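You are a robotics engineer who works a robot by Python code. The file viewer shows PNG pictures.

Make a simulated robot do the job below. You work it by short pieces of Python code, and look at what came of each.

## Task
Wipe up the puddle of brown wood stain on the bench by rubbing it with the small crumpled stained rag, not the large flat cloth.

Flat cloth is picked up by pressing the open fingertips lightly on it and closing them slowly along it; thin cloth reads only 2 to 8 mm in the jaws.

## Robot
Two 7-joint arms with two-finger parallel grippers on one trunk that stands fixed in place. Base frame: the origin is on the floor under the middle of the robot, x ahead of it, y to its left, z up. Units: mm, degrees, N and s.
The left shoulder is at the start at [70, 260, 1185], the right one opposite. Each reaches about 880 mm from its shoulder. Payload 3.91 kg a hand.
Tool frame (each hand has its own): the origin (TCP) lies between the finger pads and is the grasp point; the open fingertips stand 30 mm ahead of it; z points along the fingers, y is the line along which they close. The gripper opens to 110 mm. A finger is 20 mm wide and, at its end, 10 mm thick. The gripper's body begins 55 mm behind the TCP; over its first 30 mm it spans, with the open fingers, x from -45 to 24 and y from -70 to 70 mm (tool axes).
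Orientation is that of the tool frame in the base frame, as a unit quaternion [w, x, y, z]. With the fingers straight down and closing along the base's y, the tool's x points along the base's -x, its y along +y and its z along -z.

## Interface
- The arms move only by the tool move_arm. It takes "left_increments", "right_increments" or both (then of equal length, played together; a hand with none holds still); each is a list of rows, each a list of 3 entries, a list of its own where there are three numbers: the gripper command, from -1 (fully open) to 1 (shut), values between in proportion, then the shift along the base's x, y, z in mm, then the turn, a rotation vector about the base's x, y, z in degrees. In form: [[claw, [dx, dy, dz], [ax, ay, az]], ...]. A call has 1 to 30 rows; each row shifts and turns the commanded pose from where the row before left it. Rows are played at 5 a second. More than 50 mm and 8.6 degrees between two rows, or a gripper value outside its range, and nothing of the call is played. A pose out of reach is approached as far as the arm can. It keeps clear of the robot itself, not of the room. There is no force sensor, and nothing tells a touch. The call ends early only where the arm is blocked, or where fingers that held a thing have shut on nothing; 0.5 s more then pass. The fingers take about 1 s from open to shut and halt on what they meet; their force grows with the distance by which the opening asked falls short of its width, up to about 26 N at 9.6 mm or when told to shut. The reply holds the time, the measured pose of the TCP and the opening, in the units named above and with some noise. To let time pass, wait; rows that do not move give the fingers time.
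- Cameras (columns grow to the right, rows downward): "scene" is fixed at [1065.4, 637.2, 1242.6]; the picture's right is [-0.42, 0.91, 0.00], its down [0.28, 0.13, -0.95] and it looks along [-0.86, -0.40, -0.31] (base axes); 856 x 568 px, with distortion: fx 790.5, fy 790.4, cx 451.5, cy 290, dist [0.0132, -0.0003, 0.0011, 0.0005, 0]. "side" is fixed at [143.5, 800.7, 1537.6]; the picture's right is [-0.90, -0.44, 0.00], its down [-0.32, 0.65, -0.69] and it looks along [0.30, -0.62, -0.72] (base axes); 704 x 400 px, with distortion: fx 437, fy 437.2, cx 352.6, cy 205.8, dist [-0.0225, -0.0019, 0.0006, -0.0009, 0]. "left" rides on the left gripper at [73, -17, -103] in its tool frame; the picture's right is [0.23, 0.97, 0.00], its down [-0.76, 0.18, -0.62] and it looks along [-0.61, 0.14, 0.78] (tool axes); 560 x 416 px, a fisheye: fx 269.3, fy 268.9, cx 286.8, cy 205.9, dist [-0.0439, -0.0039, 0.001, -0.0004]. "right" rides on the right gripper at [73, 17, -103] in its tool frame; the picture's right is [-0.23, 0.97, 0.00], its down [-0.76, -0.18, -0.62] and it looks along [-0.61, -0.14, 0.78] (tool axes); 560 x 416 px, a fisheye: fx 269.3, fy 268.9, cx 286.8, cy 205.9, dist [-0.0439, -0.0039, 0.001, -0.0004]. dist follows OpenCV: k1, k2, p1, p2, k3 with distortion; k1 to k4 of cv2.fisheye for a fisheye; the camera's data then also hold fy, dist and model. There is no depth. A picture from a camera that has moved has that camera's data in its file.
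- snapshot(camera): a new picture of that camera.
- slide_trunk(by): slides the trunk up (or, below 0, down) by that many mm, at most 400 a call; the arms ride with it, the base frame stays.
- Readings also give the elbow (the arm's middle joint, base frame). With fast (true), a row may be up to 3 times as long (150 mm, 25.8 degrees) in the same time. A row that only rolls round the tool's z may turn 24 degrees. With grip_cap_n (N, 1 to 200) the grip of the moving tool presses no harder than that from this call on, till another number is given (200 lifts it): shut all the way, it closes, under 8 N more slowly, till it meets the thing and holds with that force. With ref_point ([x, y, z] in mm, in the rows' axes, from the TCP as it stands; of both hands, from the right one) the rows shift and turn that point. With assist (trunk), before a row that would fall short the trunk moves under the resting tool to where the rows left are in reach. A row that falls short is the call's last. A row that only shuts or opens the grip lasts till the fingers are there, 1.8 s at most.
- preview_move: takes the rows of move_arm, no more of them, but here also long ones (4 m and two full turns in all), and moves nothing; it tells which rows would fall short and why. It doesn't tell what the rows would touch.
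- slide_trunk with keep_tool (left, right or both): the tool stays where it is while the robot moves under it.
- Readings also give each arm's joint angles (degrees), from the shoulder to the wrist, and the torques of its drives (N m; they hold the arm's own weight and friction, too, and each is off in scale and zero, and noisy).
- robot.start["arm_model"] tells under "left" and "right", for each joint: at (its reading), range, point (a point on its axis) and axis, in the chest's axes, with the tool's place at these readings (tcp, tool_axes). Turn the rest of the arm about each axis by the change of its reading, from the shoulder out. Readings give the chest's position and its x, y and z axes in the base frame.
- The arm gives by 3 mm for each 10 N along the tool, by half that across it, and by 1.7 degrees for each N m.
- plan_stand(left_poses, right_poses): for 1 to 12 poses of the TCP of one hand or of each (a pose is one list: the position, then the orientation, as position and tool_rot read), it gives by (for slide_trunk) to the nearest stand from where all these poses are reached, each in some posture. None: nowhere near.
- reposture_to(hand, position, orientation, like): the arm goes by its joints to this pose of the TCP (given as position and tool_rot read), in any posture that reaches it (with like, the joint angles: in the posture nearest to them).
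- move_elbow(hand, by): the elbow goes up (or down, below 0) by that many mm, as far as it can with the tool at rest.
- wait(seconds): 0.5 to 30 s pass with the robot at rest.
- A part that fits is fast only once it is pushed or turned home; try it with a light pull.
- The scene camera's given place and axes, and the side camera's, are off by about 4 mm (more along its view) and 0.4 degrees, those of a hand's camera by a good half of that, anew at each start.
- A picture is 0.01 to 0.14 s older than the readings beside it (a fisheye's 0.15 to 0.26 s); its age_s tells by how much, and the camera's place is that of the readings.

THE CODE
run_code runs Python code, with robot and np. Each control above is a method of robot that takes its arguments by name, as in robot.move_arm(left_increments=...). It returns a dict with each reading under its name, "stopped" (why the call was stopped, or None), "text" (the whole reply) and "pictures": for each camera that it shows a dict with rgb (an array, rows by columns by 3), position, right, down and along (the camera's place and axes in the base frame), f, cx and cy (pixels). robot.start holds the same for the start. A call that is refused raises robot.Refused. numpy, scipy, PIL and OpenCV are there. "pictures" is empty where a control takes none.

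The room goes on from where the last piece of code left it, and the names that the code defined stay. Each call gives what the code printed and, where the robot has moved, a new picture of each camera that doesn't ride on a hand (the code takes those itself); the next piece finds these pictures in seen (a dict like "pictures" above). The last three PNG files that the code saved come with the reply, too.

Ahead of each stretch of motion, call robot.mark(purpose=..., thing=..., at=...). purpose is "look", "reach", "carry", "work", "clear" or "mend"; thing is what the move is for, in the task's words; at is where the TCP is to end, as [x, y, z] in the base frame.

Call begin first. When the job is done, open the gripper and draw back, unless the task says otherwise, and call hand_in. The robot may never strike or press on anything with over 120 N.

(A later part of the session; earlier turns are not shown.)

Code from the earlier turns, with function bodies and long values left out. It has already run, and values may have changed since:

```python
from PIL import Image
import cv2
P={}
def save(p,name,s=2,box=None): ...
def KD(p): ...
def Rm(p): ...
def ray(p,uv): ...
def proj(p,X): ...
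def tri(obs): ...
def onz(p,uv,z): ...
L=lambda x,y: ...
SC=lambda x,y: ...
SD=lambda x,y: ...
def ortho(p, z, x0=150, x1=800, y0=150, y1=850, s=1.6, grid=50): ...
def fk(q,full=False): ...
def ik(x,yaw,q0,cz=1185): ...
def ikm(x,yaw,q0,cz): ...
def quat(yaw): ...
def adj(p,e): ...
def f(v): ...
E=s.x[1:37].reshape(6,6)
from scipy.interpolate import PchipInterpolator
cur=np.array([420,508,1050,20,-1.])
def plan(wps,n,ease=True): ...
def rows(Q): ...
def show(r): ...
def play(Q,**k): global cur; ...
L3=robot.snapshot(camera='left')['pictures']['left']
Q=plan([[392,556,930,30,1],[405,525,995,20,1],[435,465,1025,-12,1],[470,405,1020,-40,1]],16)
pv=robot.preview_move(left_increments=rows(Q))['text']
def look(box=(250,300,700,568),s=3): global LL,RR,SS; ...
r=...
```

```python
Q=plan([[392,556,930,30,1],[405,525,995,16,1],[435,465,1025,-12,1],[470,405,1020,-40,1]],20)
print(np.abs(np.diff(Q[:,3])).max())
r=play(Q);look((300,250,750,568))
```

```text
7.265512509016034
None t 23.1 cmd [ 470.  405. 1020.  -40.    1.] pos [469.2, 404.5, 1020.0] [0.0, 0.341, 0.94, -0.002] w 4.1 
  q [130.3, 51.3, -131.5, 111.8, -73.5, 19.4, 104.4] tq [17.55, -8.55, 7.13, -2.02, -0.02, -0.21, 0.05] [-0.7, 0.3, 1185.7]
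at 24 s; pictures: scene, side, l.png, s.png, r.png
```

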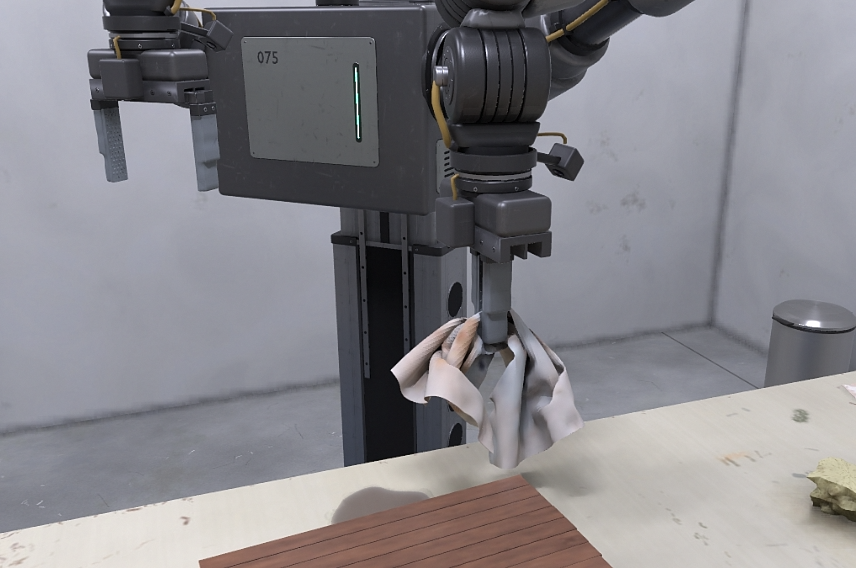

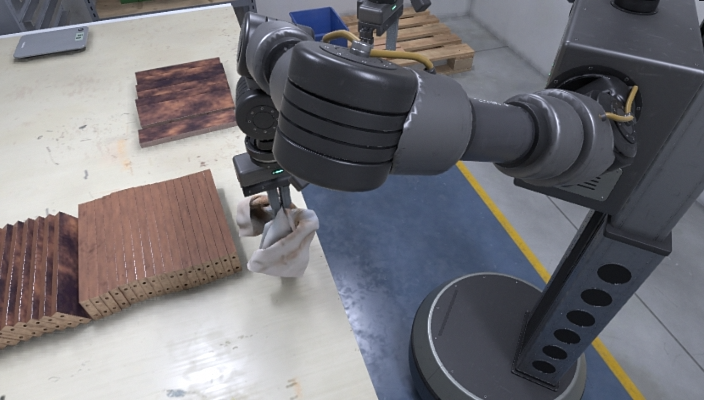

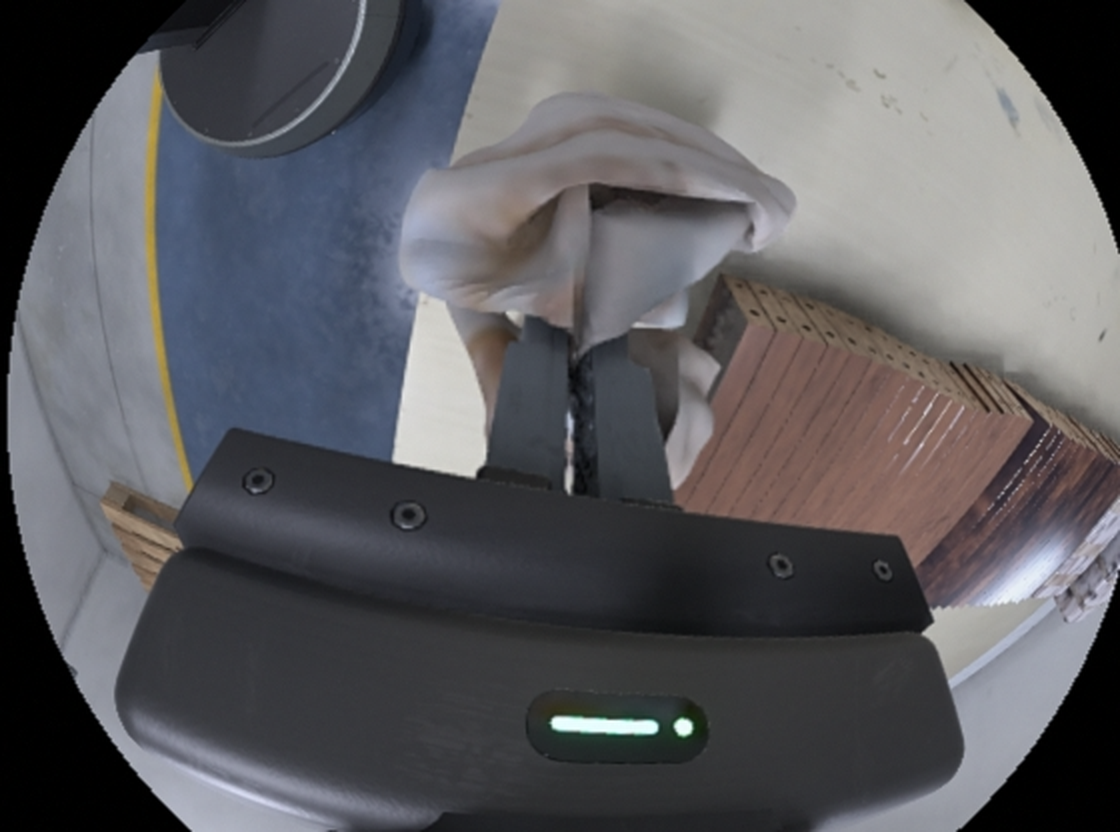

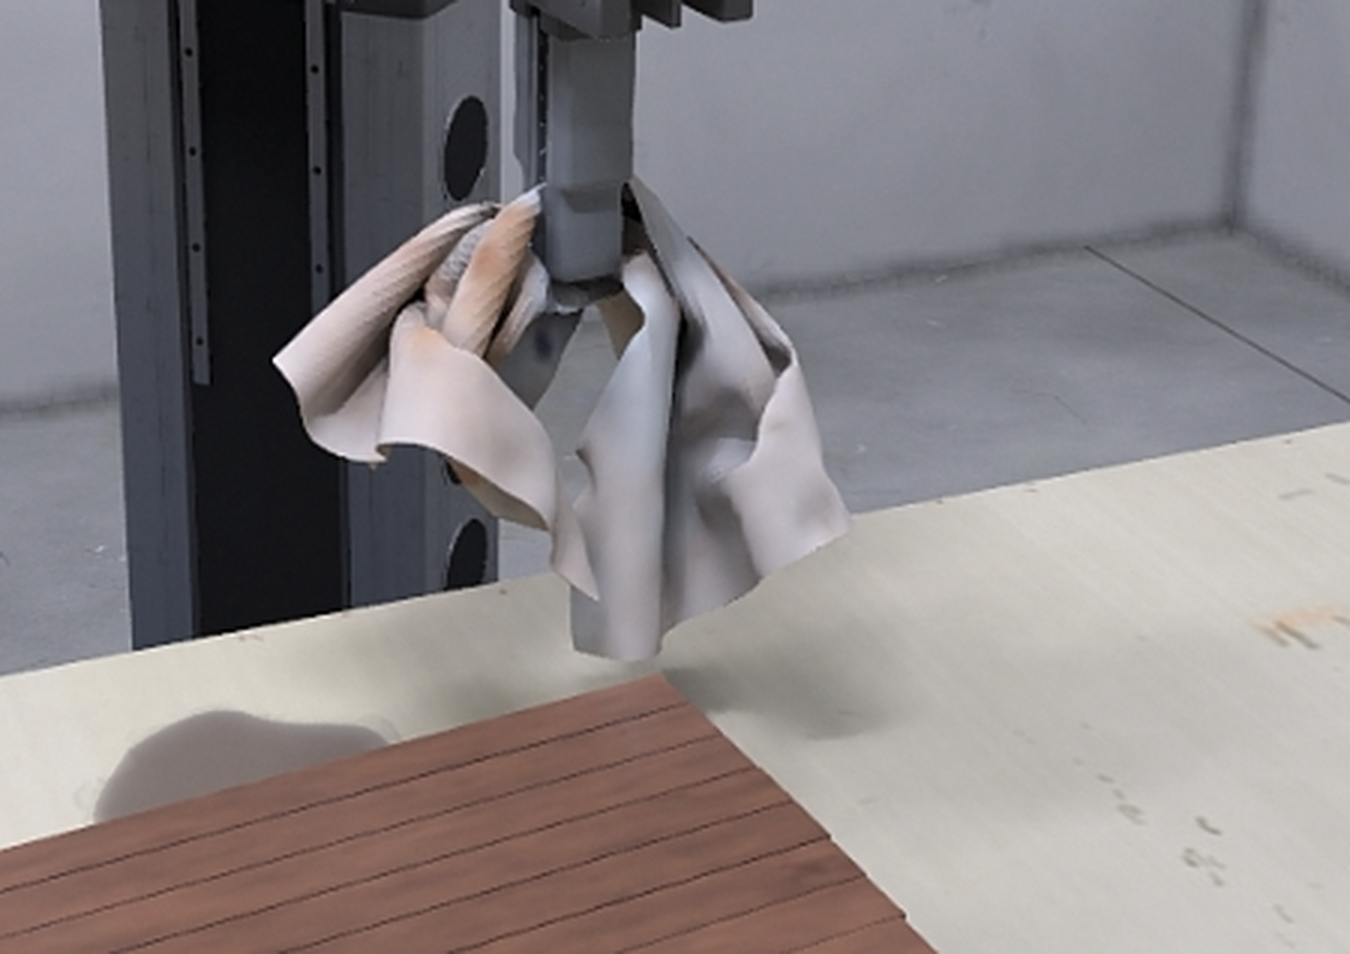

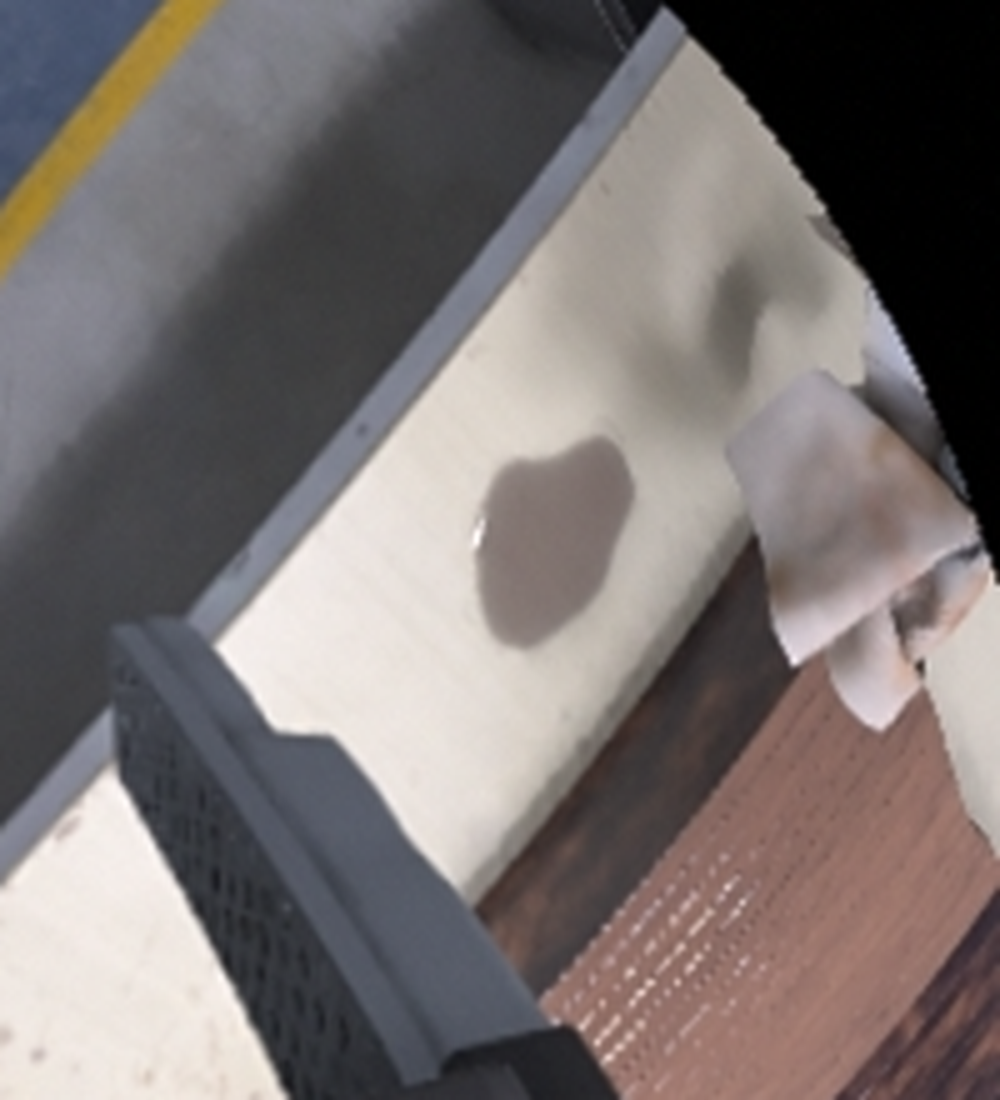

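```python
robot.mark(purpose='work',thing='puddle of brown wood stain',at=[555,336,888])
Q=plan([[497,381,955,-40,1],[530,356,908,-40,1],[555,336,888,-40,1]],12)
r=play(Q);look((250,300,700,568))
```

```text
None t 27.0 cmd [555. 336. 888. -40.   1.] pos [553.3, 336.6, 889.4] [-0.002, 0.34, 0.94, -0.001] w 4.1 
  q [104.5, 37.3, -123.9, 92.5, -64.6, 10.6, 104.2] tq [22.33, -4.05, 7.1, -1.58, 0.17, -0.11, 0.07] [-0.7, -0.5, 1185.6]
at 28 s; pictures: scene, side, l.png, s.png, r.png
```

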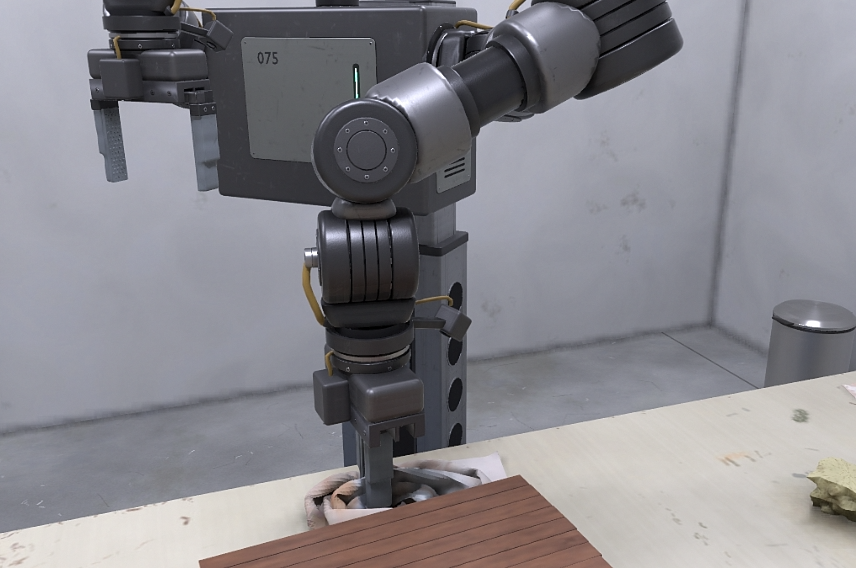

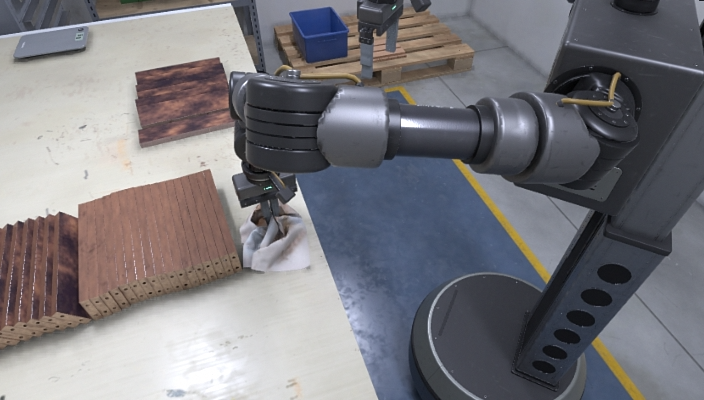

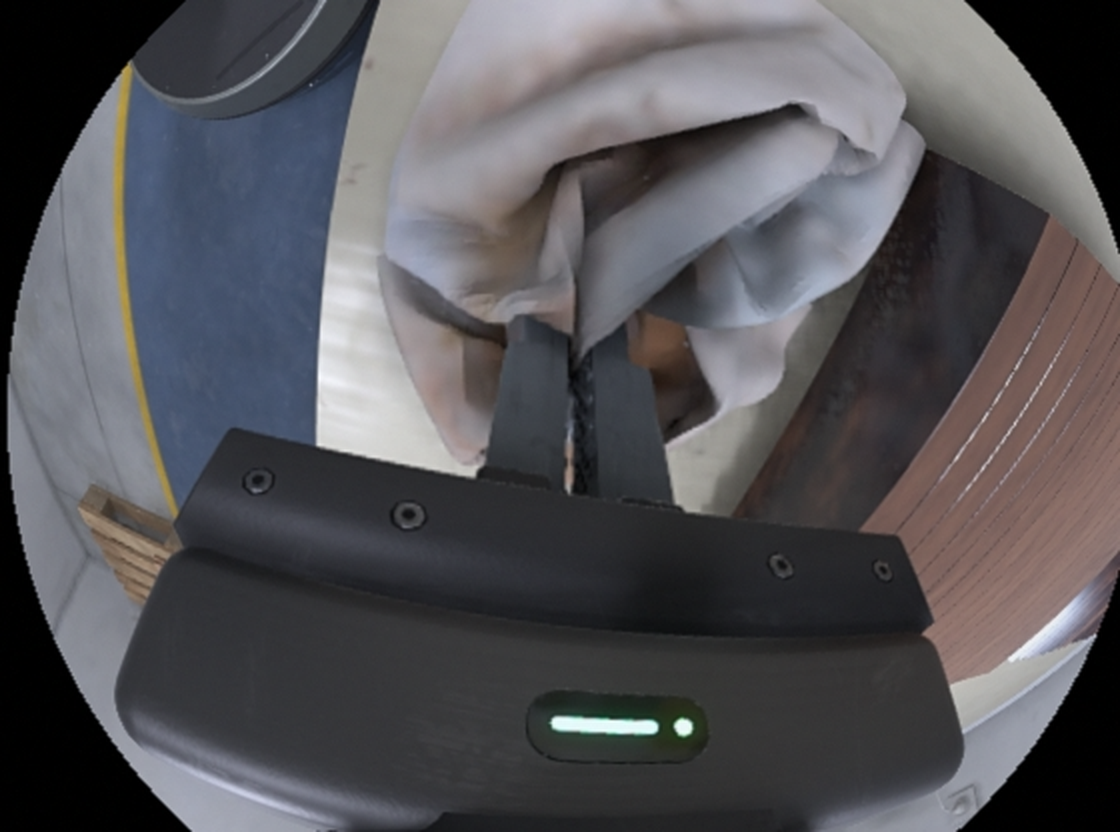

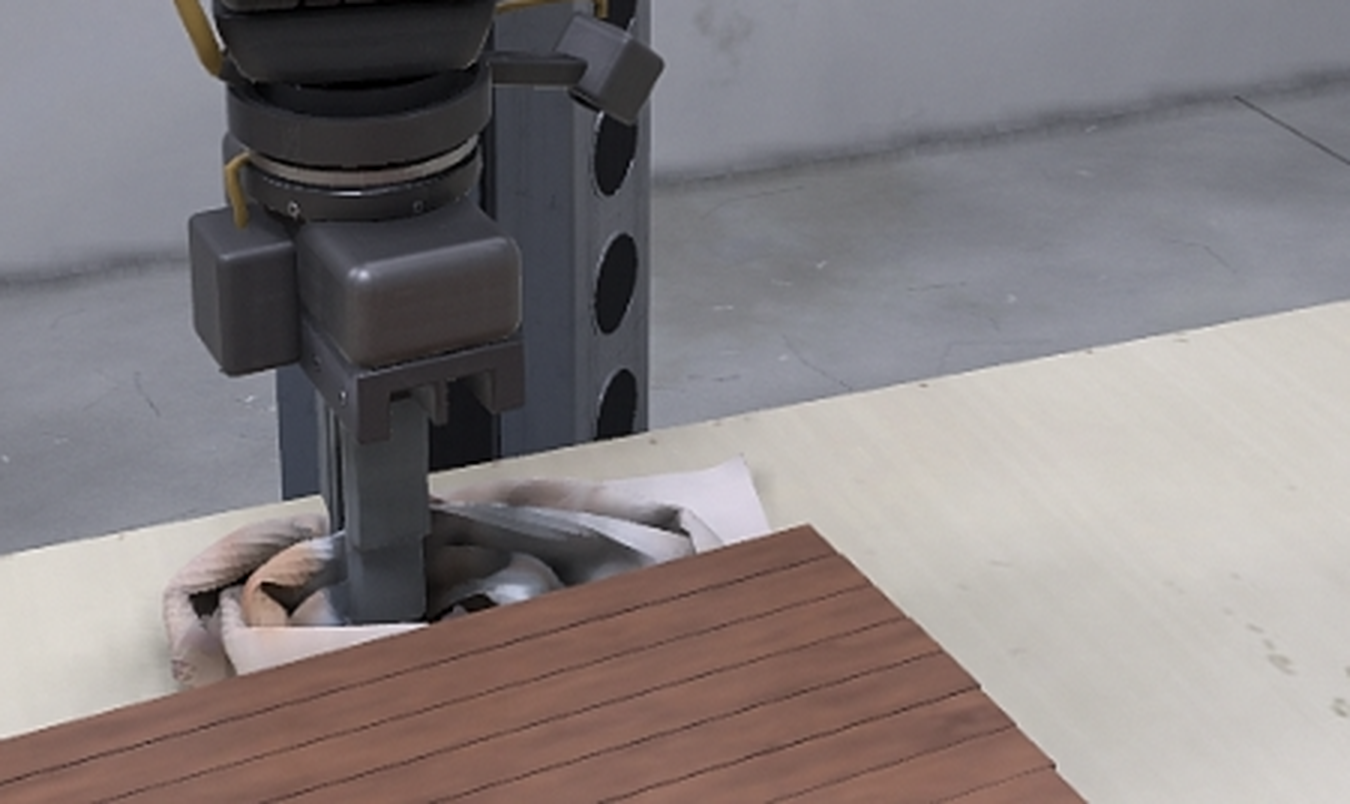

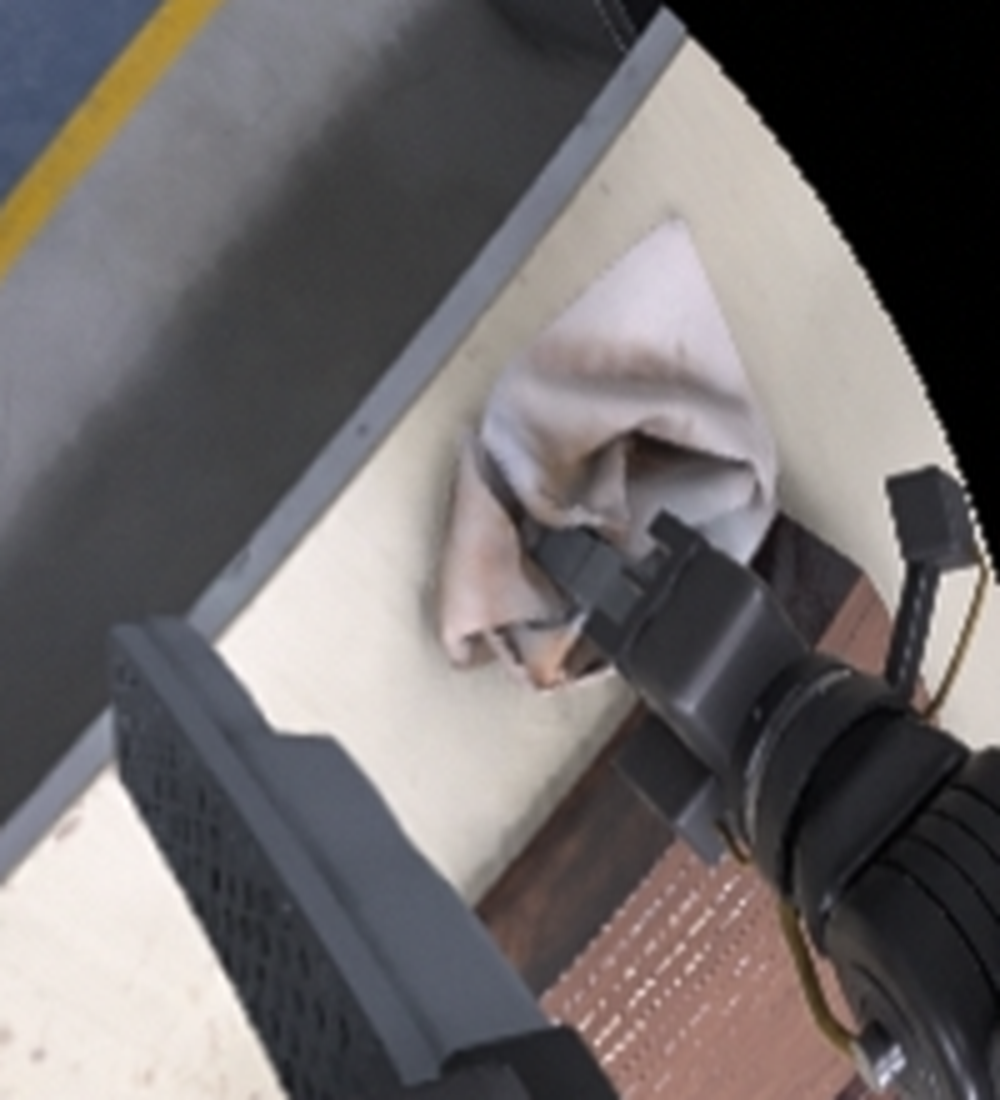

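```python
C=np.array([555,337.]);U=np.array([.766,-.643]);V=np.array([.643,.766])
def uv(u,v,z): return [*(C+u*U+v*V),z,-40,1]
z=885
pts=[(8,-2),(22,-5),(37,-5),(46,0)]+[(46*np.cos(a),-20*np.sin(a)*-1) for a in np.linspace(0,3*np.pi,25)[1:]]
Q=np.vstack([cur]+[uv(a,b,z if i>0 else 886) for i,(a,b) in enumerate(pts)])
robot.mark(purpose='work',thing='puddle of brown wood stain',at=[float(v) for v in Q[-1,:3]])
r=play(Q);look((250,300,700,568))
```

```text
None t 33.9 cmd [519.8 366.6 885.  -40.    1. ] pos [519.8, 366.1, 885.5] [-0.001, 0.34, 0.94, 0.0] w 4.1 
  q [106.2, 43.9, -125.5, 99.9, -64.4, 7.5, 104.2] tq [20.73, -4.26, 7.13, -1.05, -0.04, -0.07, 0.08] [-0.8, -0.2, 1183.3]
at 34 s; pictures: scene, side, l.png, s.png, r.png
```

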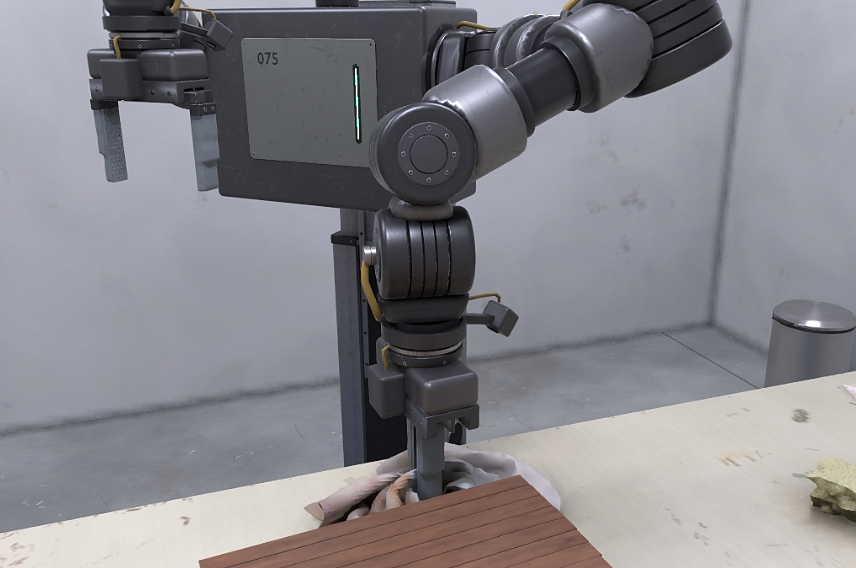

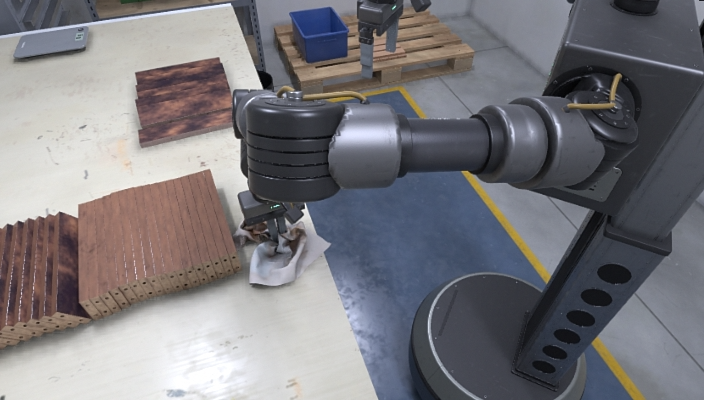

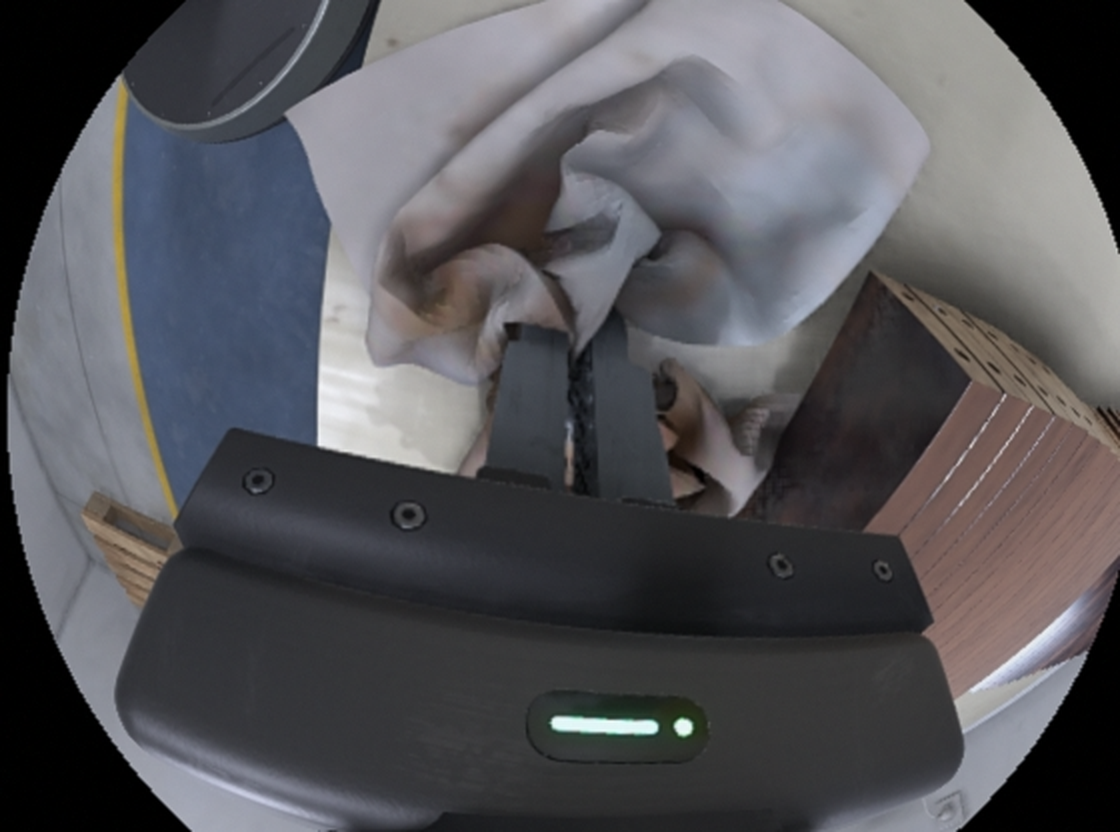

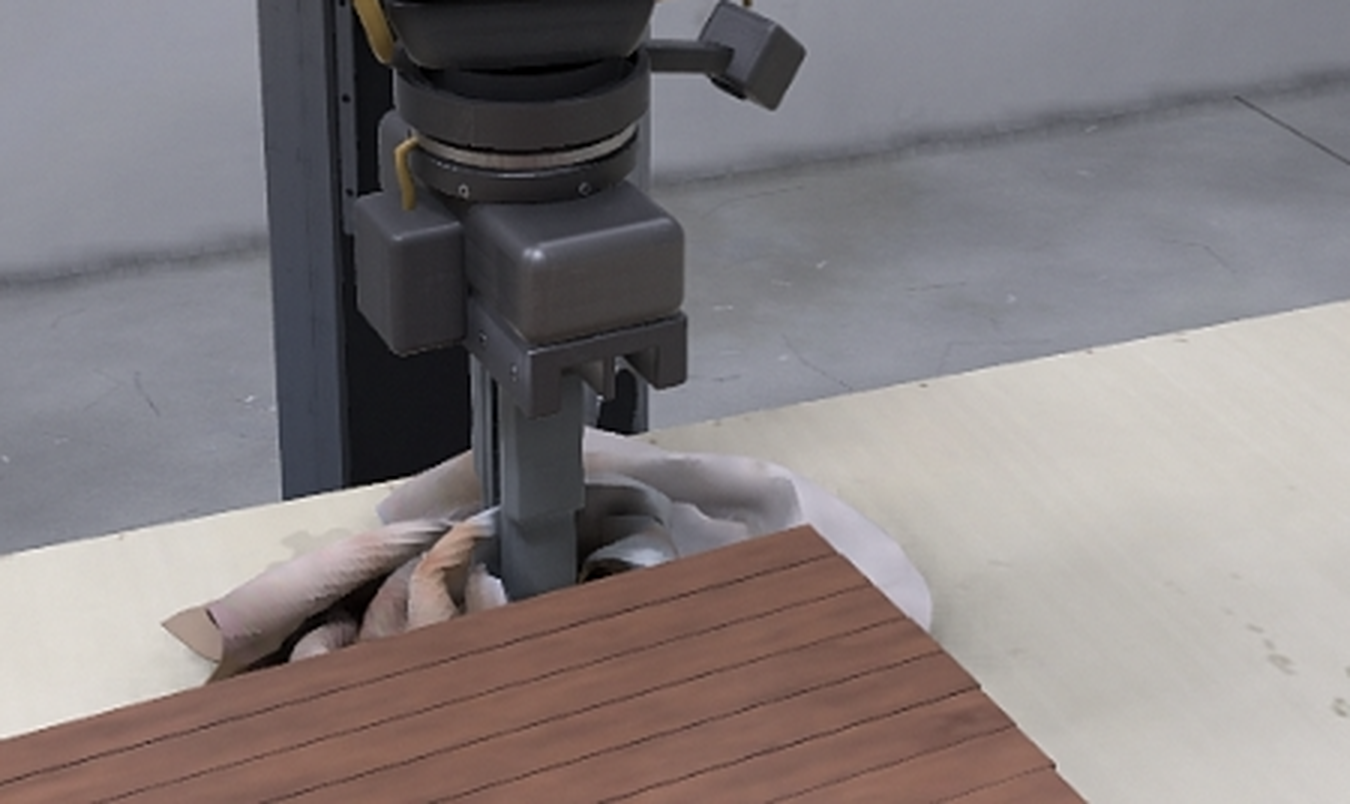

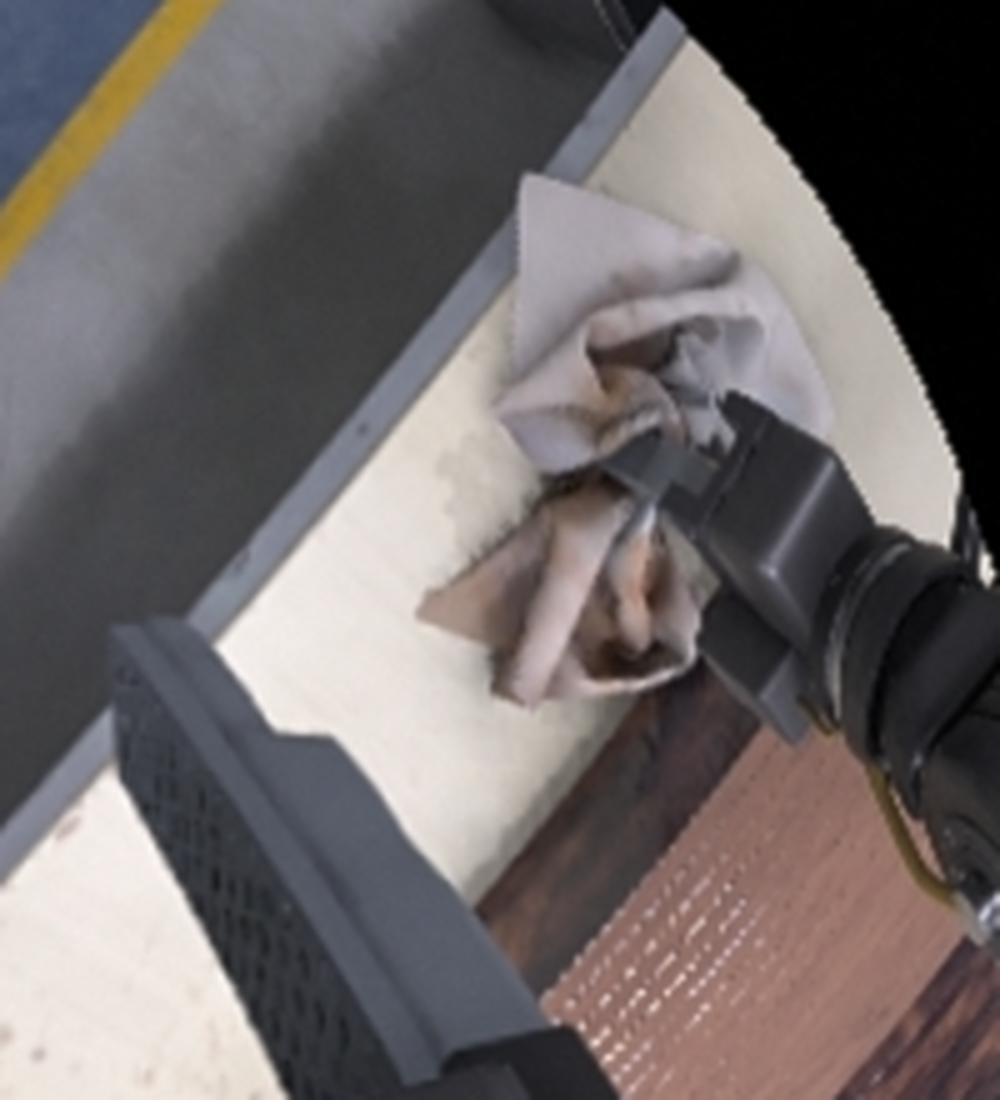

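```python
def avg(c,n=5):
    ps=[robot.snapshot(camera=c)['pictures'][c] for _ in range(n)];p=dict(ps[0]);p['rgb']=np.mean([q['rgb'] for q in ps],0).astype(np.float32)
    for k in('position','right','down','along'):p[k]=np.mean([q[k] for q in ps],0)
    return p
def ouv(p,g,u0=-200,u1=200,v0=-110,v1=110,s=3,lo=120,hi=250):
    p=adj(p,E[g]);uu,vv=np.meshgrid(np.arange(u0,u1,1/s),np.arange(v1,v0,-1/s))
    XY=C+uu[...,None]*U+vv[...,None]*V;m=proj(p,np.dstack([XY,np.full_like(uu,848)]).reshape(-1,3)).reshape(uu.shape+(2,)).astype(np.float32)
    im=cv2.remap(p['rgb'].astype(np.float32),m[...,0],m[...,1],cv2.INTER_CUBIC);im=np.ascontiguousarray(np.clip((im-lo)/(hi-lo)*255,0,255).astype(np.uint8))
    for a in range(u0,u1,50):
        cv2.putText(im,str(a),(int((a-u0)*s),12),0,.45,(255,0,0),1)
        for b in range(-100,101,50): cv2.drawMarker(im,(int((a-u0)*s),int((v1-b)*s)),(0,120,255),cv2.MARKER_CROSS,7)
    return im
Ra=avg('right');Sa=avg('scene')
Image.fromarray(np.vstack([ouv(P['right'],1),ouv(Ra,1)])).save('r.png')
Image.fromarray(np.vstack([ouv(P['scene'],3,hi=220),ouv(Sa,3,hi=220)])).save('s.png')
```

```text
at 34 s; pictures: r.png, s.png
```

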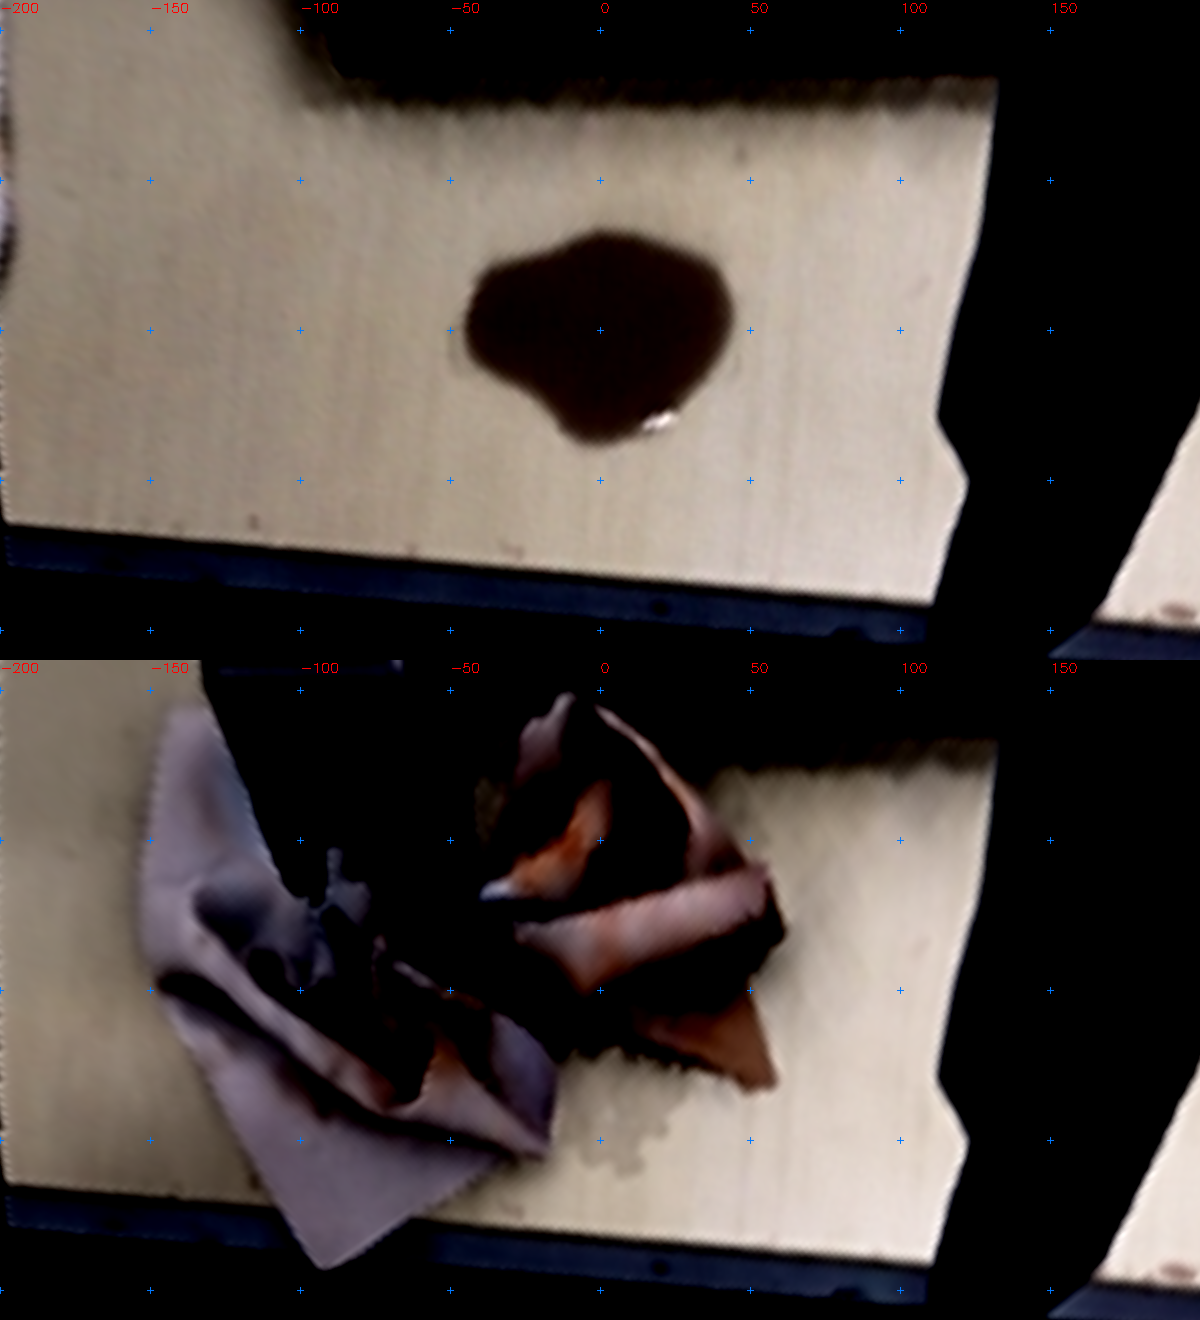

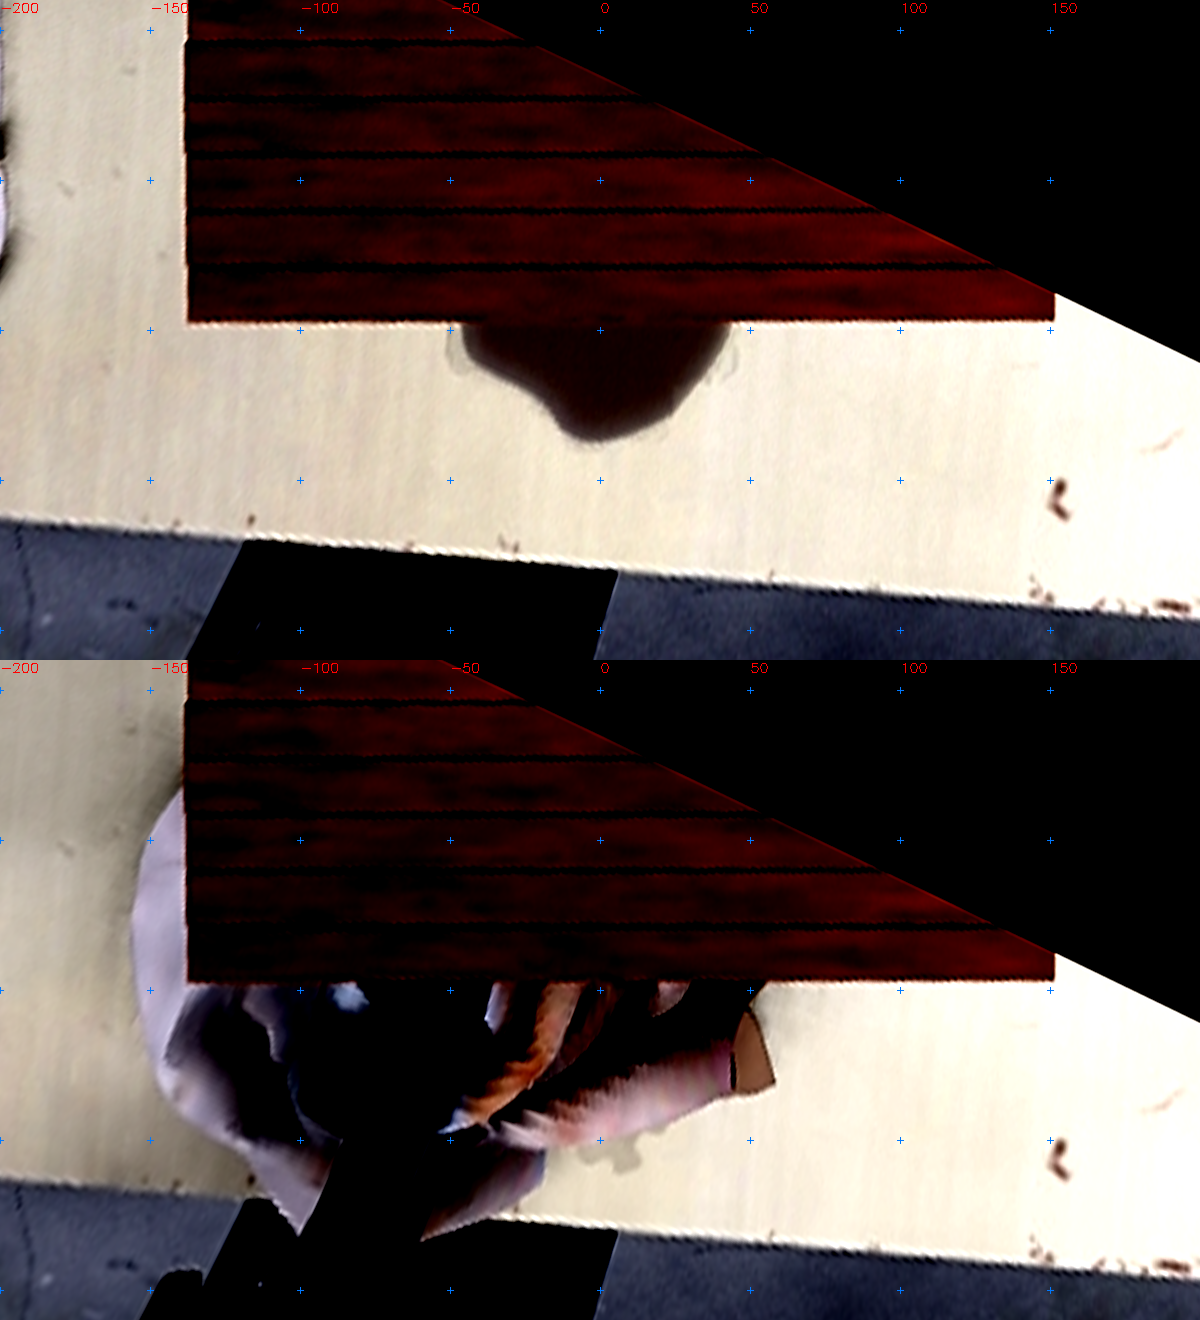

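```python
z=883
w=[(-48,-25),(-25,-43),(45,-44),(65,-30),(45,-16),(-35,-15),(-52,-3),(-35,9),(45,9),(62,20),(45,30),(-45,28)]
Q=plan([uv(a,b,z) for a,b in w],30,ease=False)
robot.mark(purpose='work',thing='puddle of brown wood stain',at=[float(v) for v in Q[-1,:3]])
r=play(Q);look((250,300,700,568))
Ra=avg('right');Image.fromarray(np.vstack([ouv(P['right'],1,lo=60),ouv(Ra,1,lo=60)])).save('r.png')
```

```text
None t 40.5 cmd [538.5 387.4 883.  -40.    1. ] pos [539.4, 387.2, 883.6] [-0.001, 0.34, 0.94, -0.001] w 4.1 
  q [103.2, 44.6, -121.9, 92.9, -67.0, 8.4, 97.5] tq [20.66, -3.97, 6.53, -1.49, -0.17, -0.13, -0.03] [1.0, -0.1, 1185.6]
at 41 s; pictures: scene, side, l.png, s.png, r.png
```

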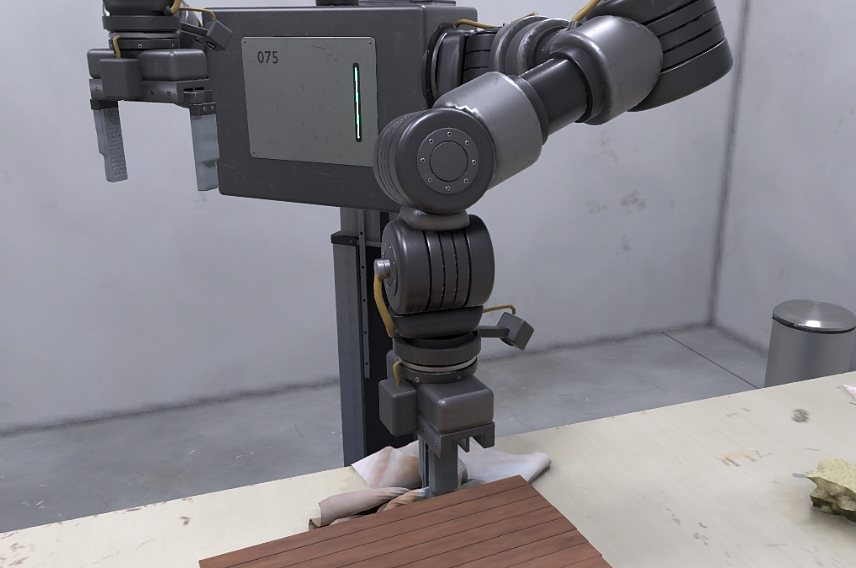

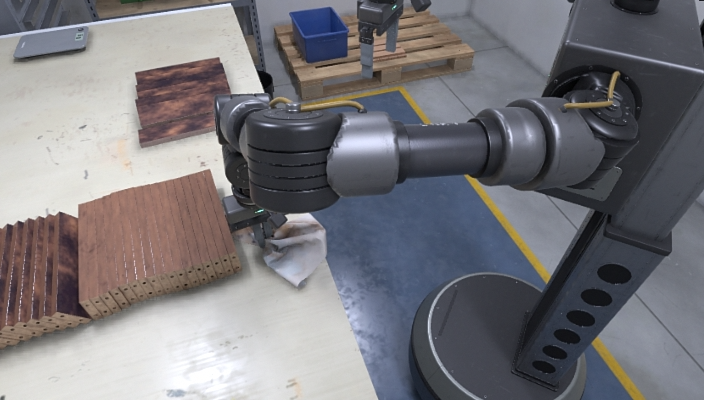

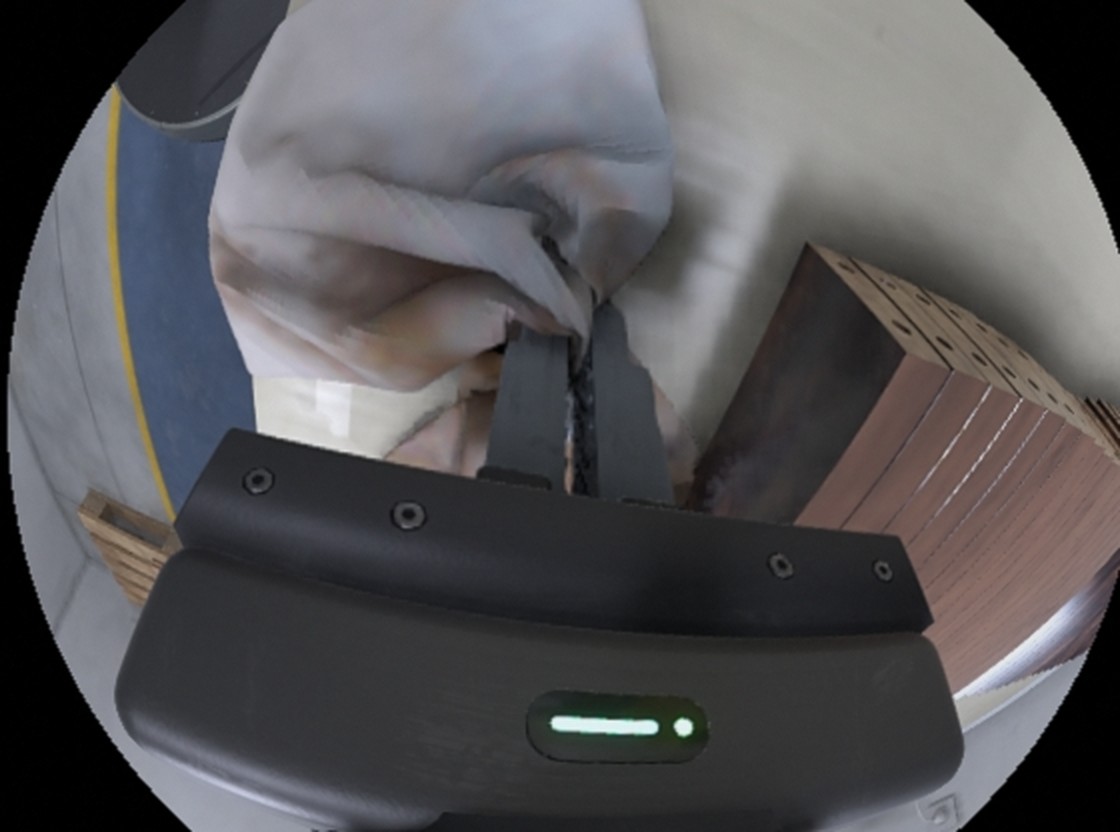

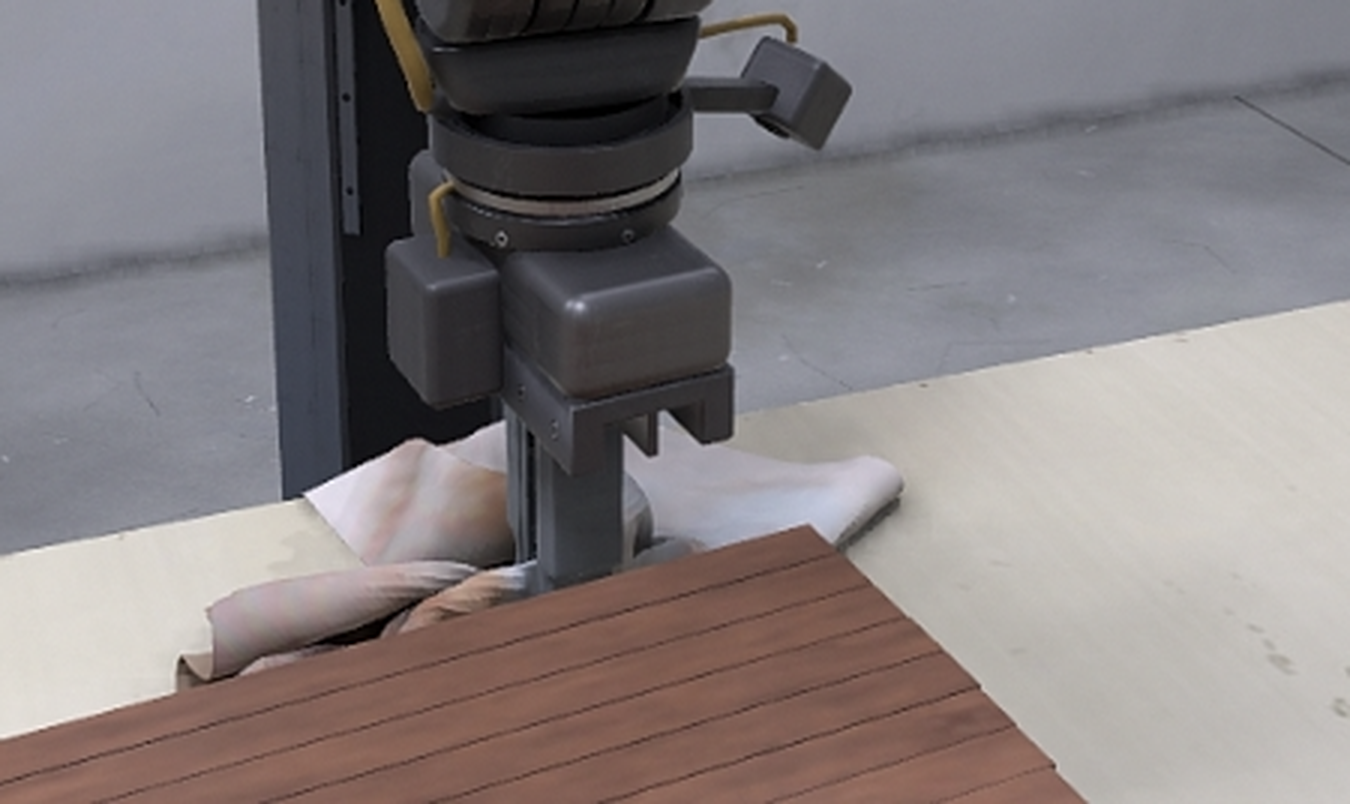

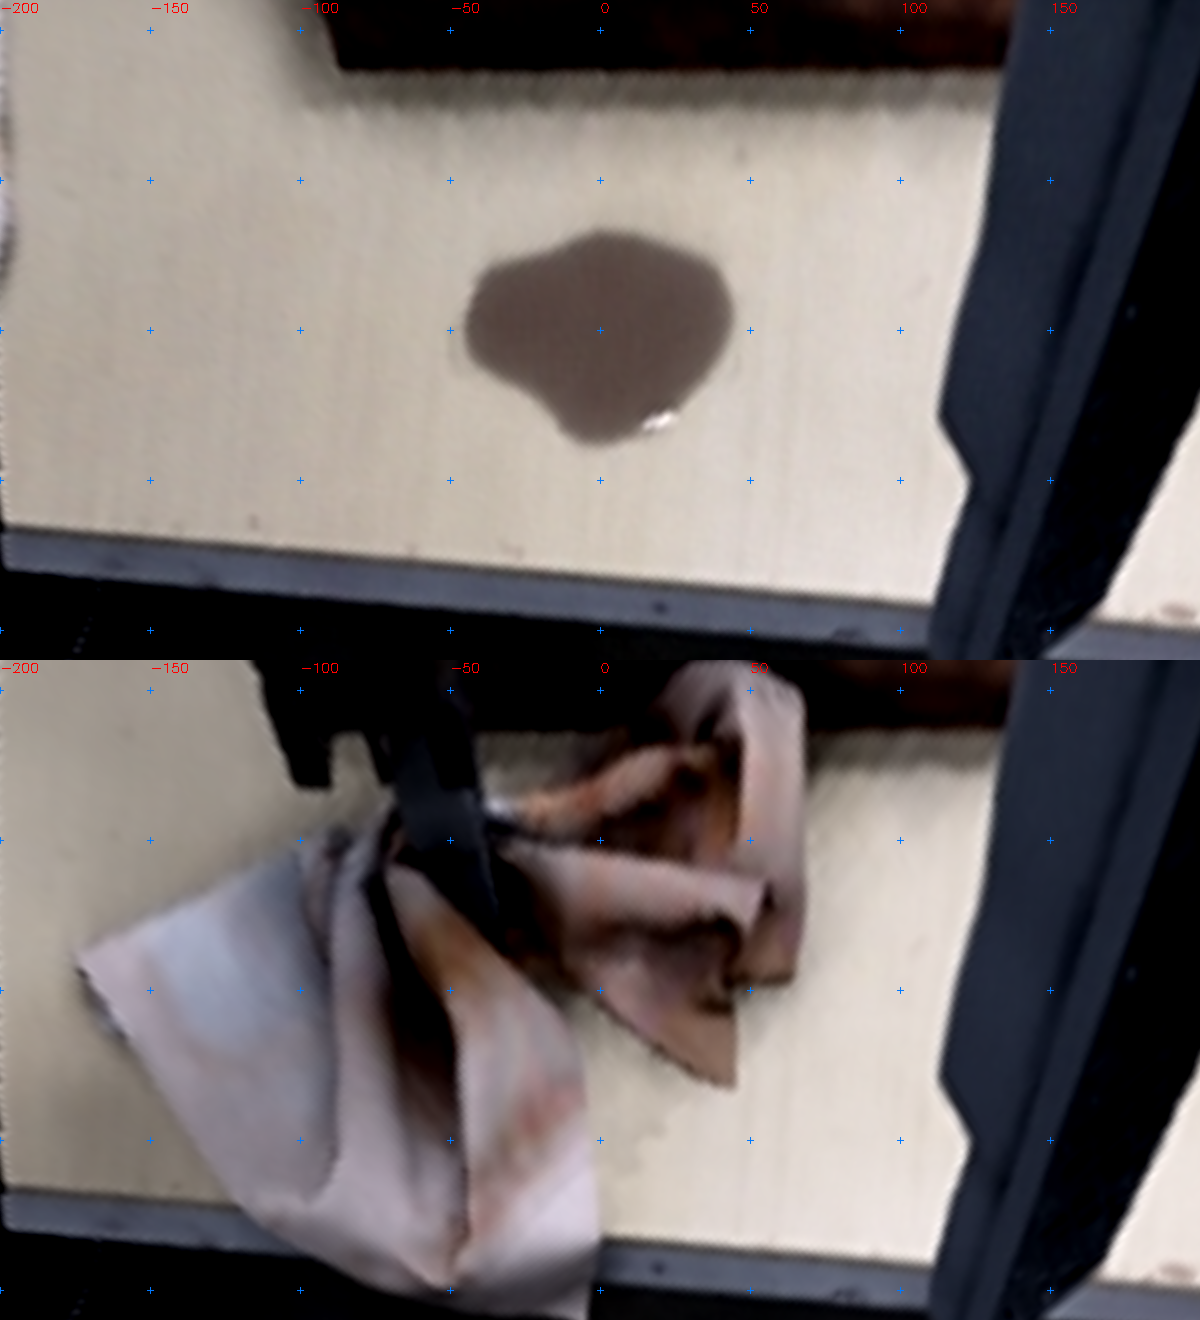

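```python
z=880
w=[(-38,14),(-15,8),(38,6),(52,-6),(36,-18),(-28,-18),(-42,-28),(-28,-38),(28,-38),(40,-47),(28,-55),(-15,-53),(-45,-38)]
Q=plan([uv(a,b,z) for a,b in w],28,ease=False)
robot.mark(purpose='work',thing='puddle of brown wood stain',at=[float(v) for v in Q[-1,:3]])
r=play(Q);look((250,300,700,568))
Ra=avg('right');Image.fromarray(np.vstack([ouv(P['right'],1,lo=100),ouv(Ra,1,lo=100)])).save('r.png')
```

```text
None t 46.9 cmd [496.1 336.8 880.  -40.    1. ] pos [497.3, 333.9, 882.0] [0.0, 0.341, 0.94, -0.001] w 4.1 
  q [103.3, 43.8, -120.0, 106.6, -67.3, 3.5, 111.2] tq [19.58, -3.24, 5.44, -0.79, -0.61, -0.18, 0.04] [-0.0, -0.1, 1186.4]
at 48 s; pictures: scene, side, l.png, s.png, r.png
```

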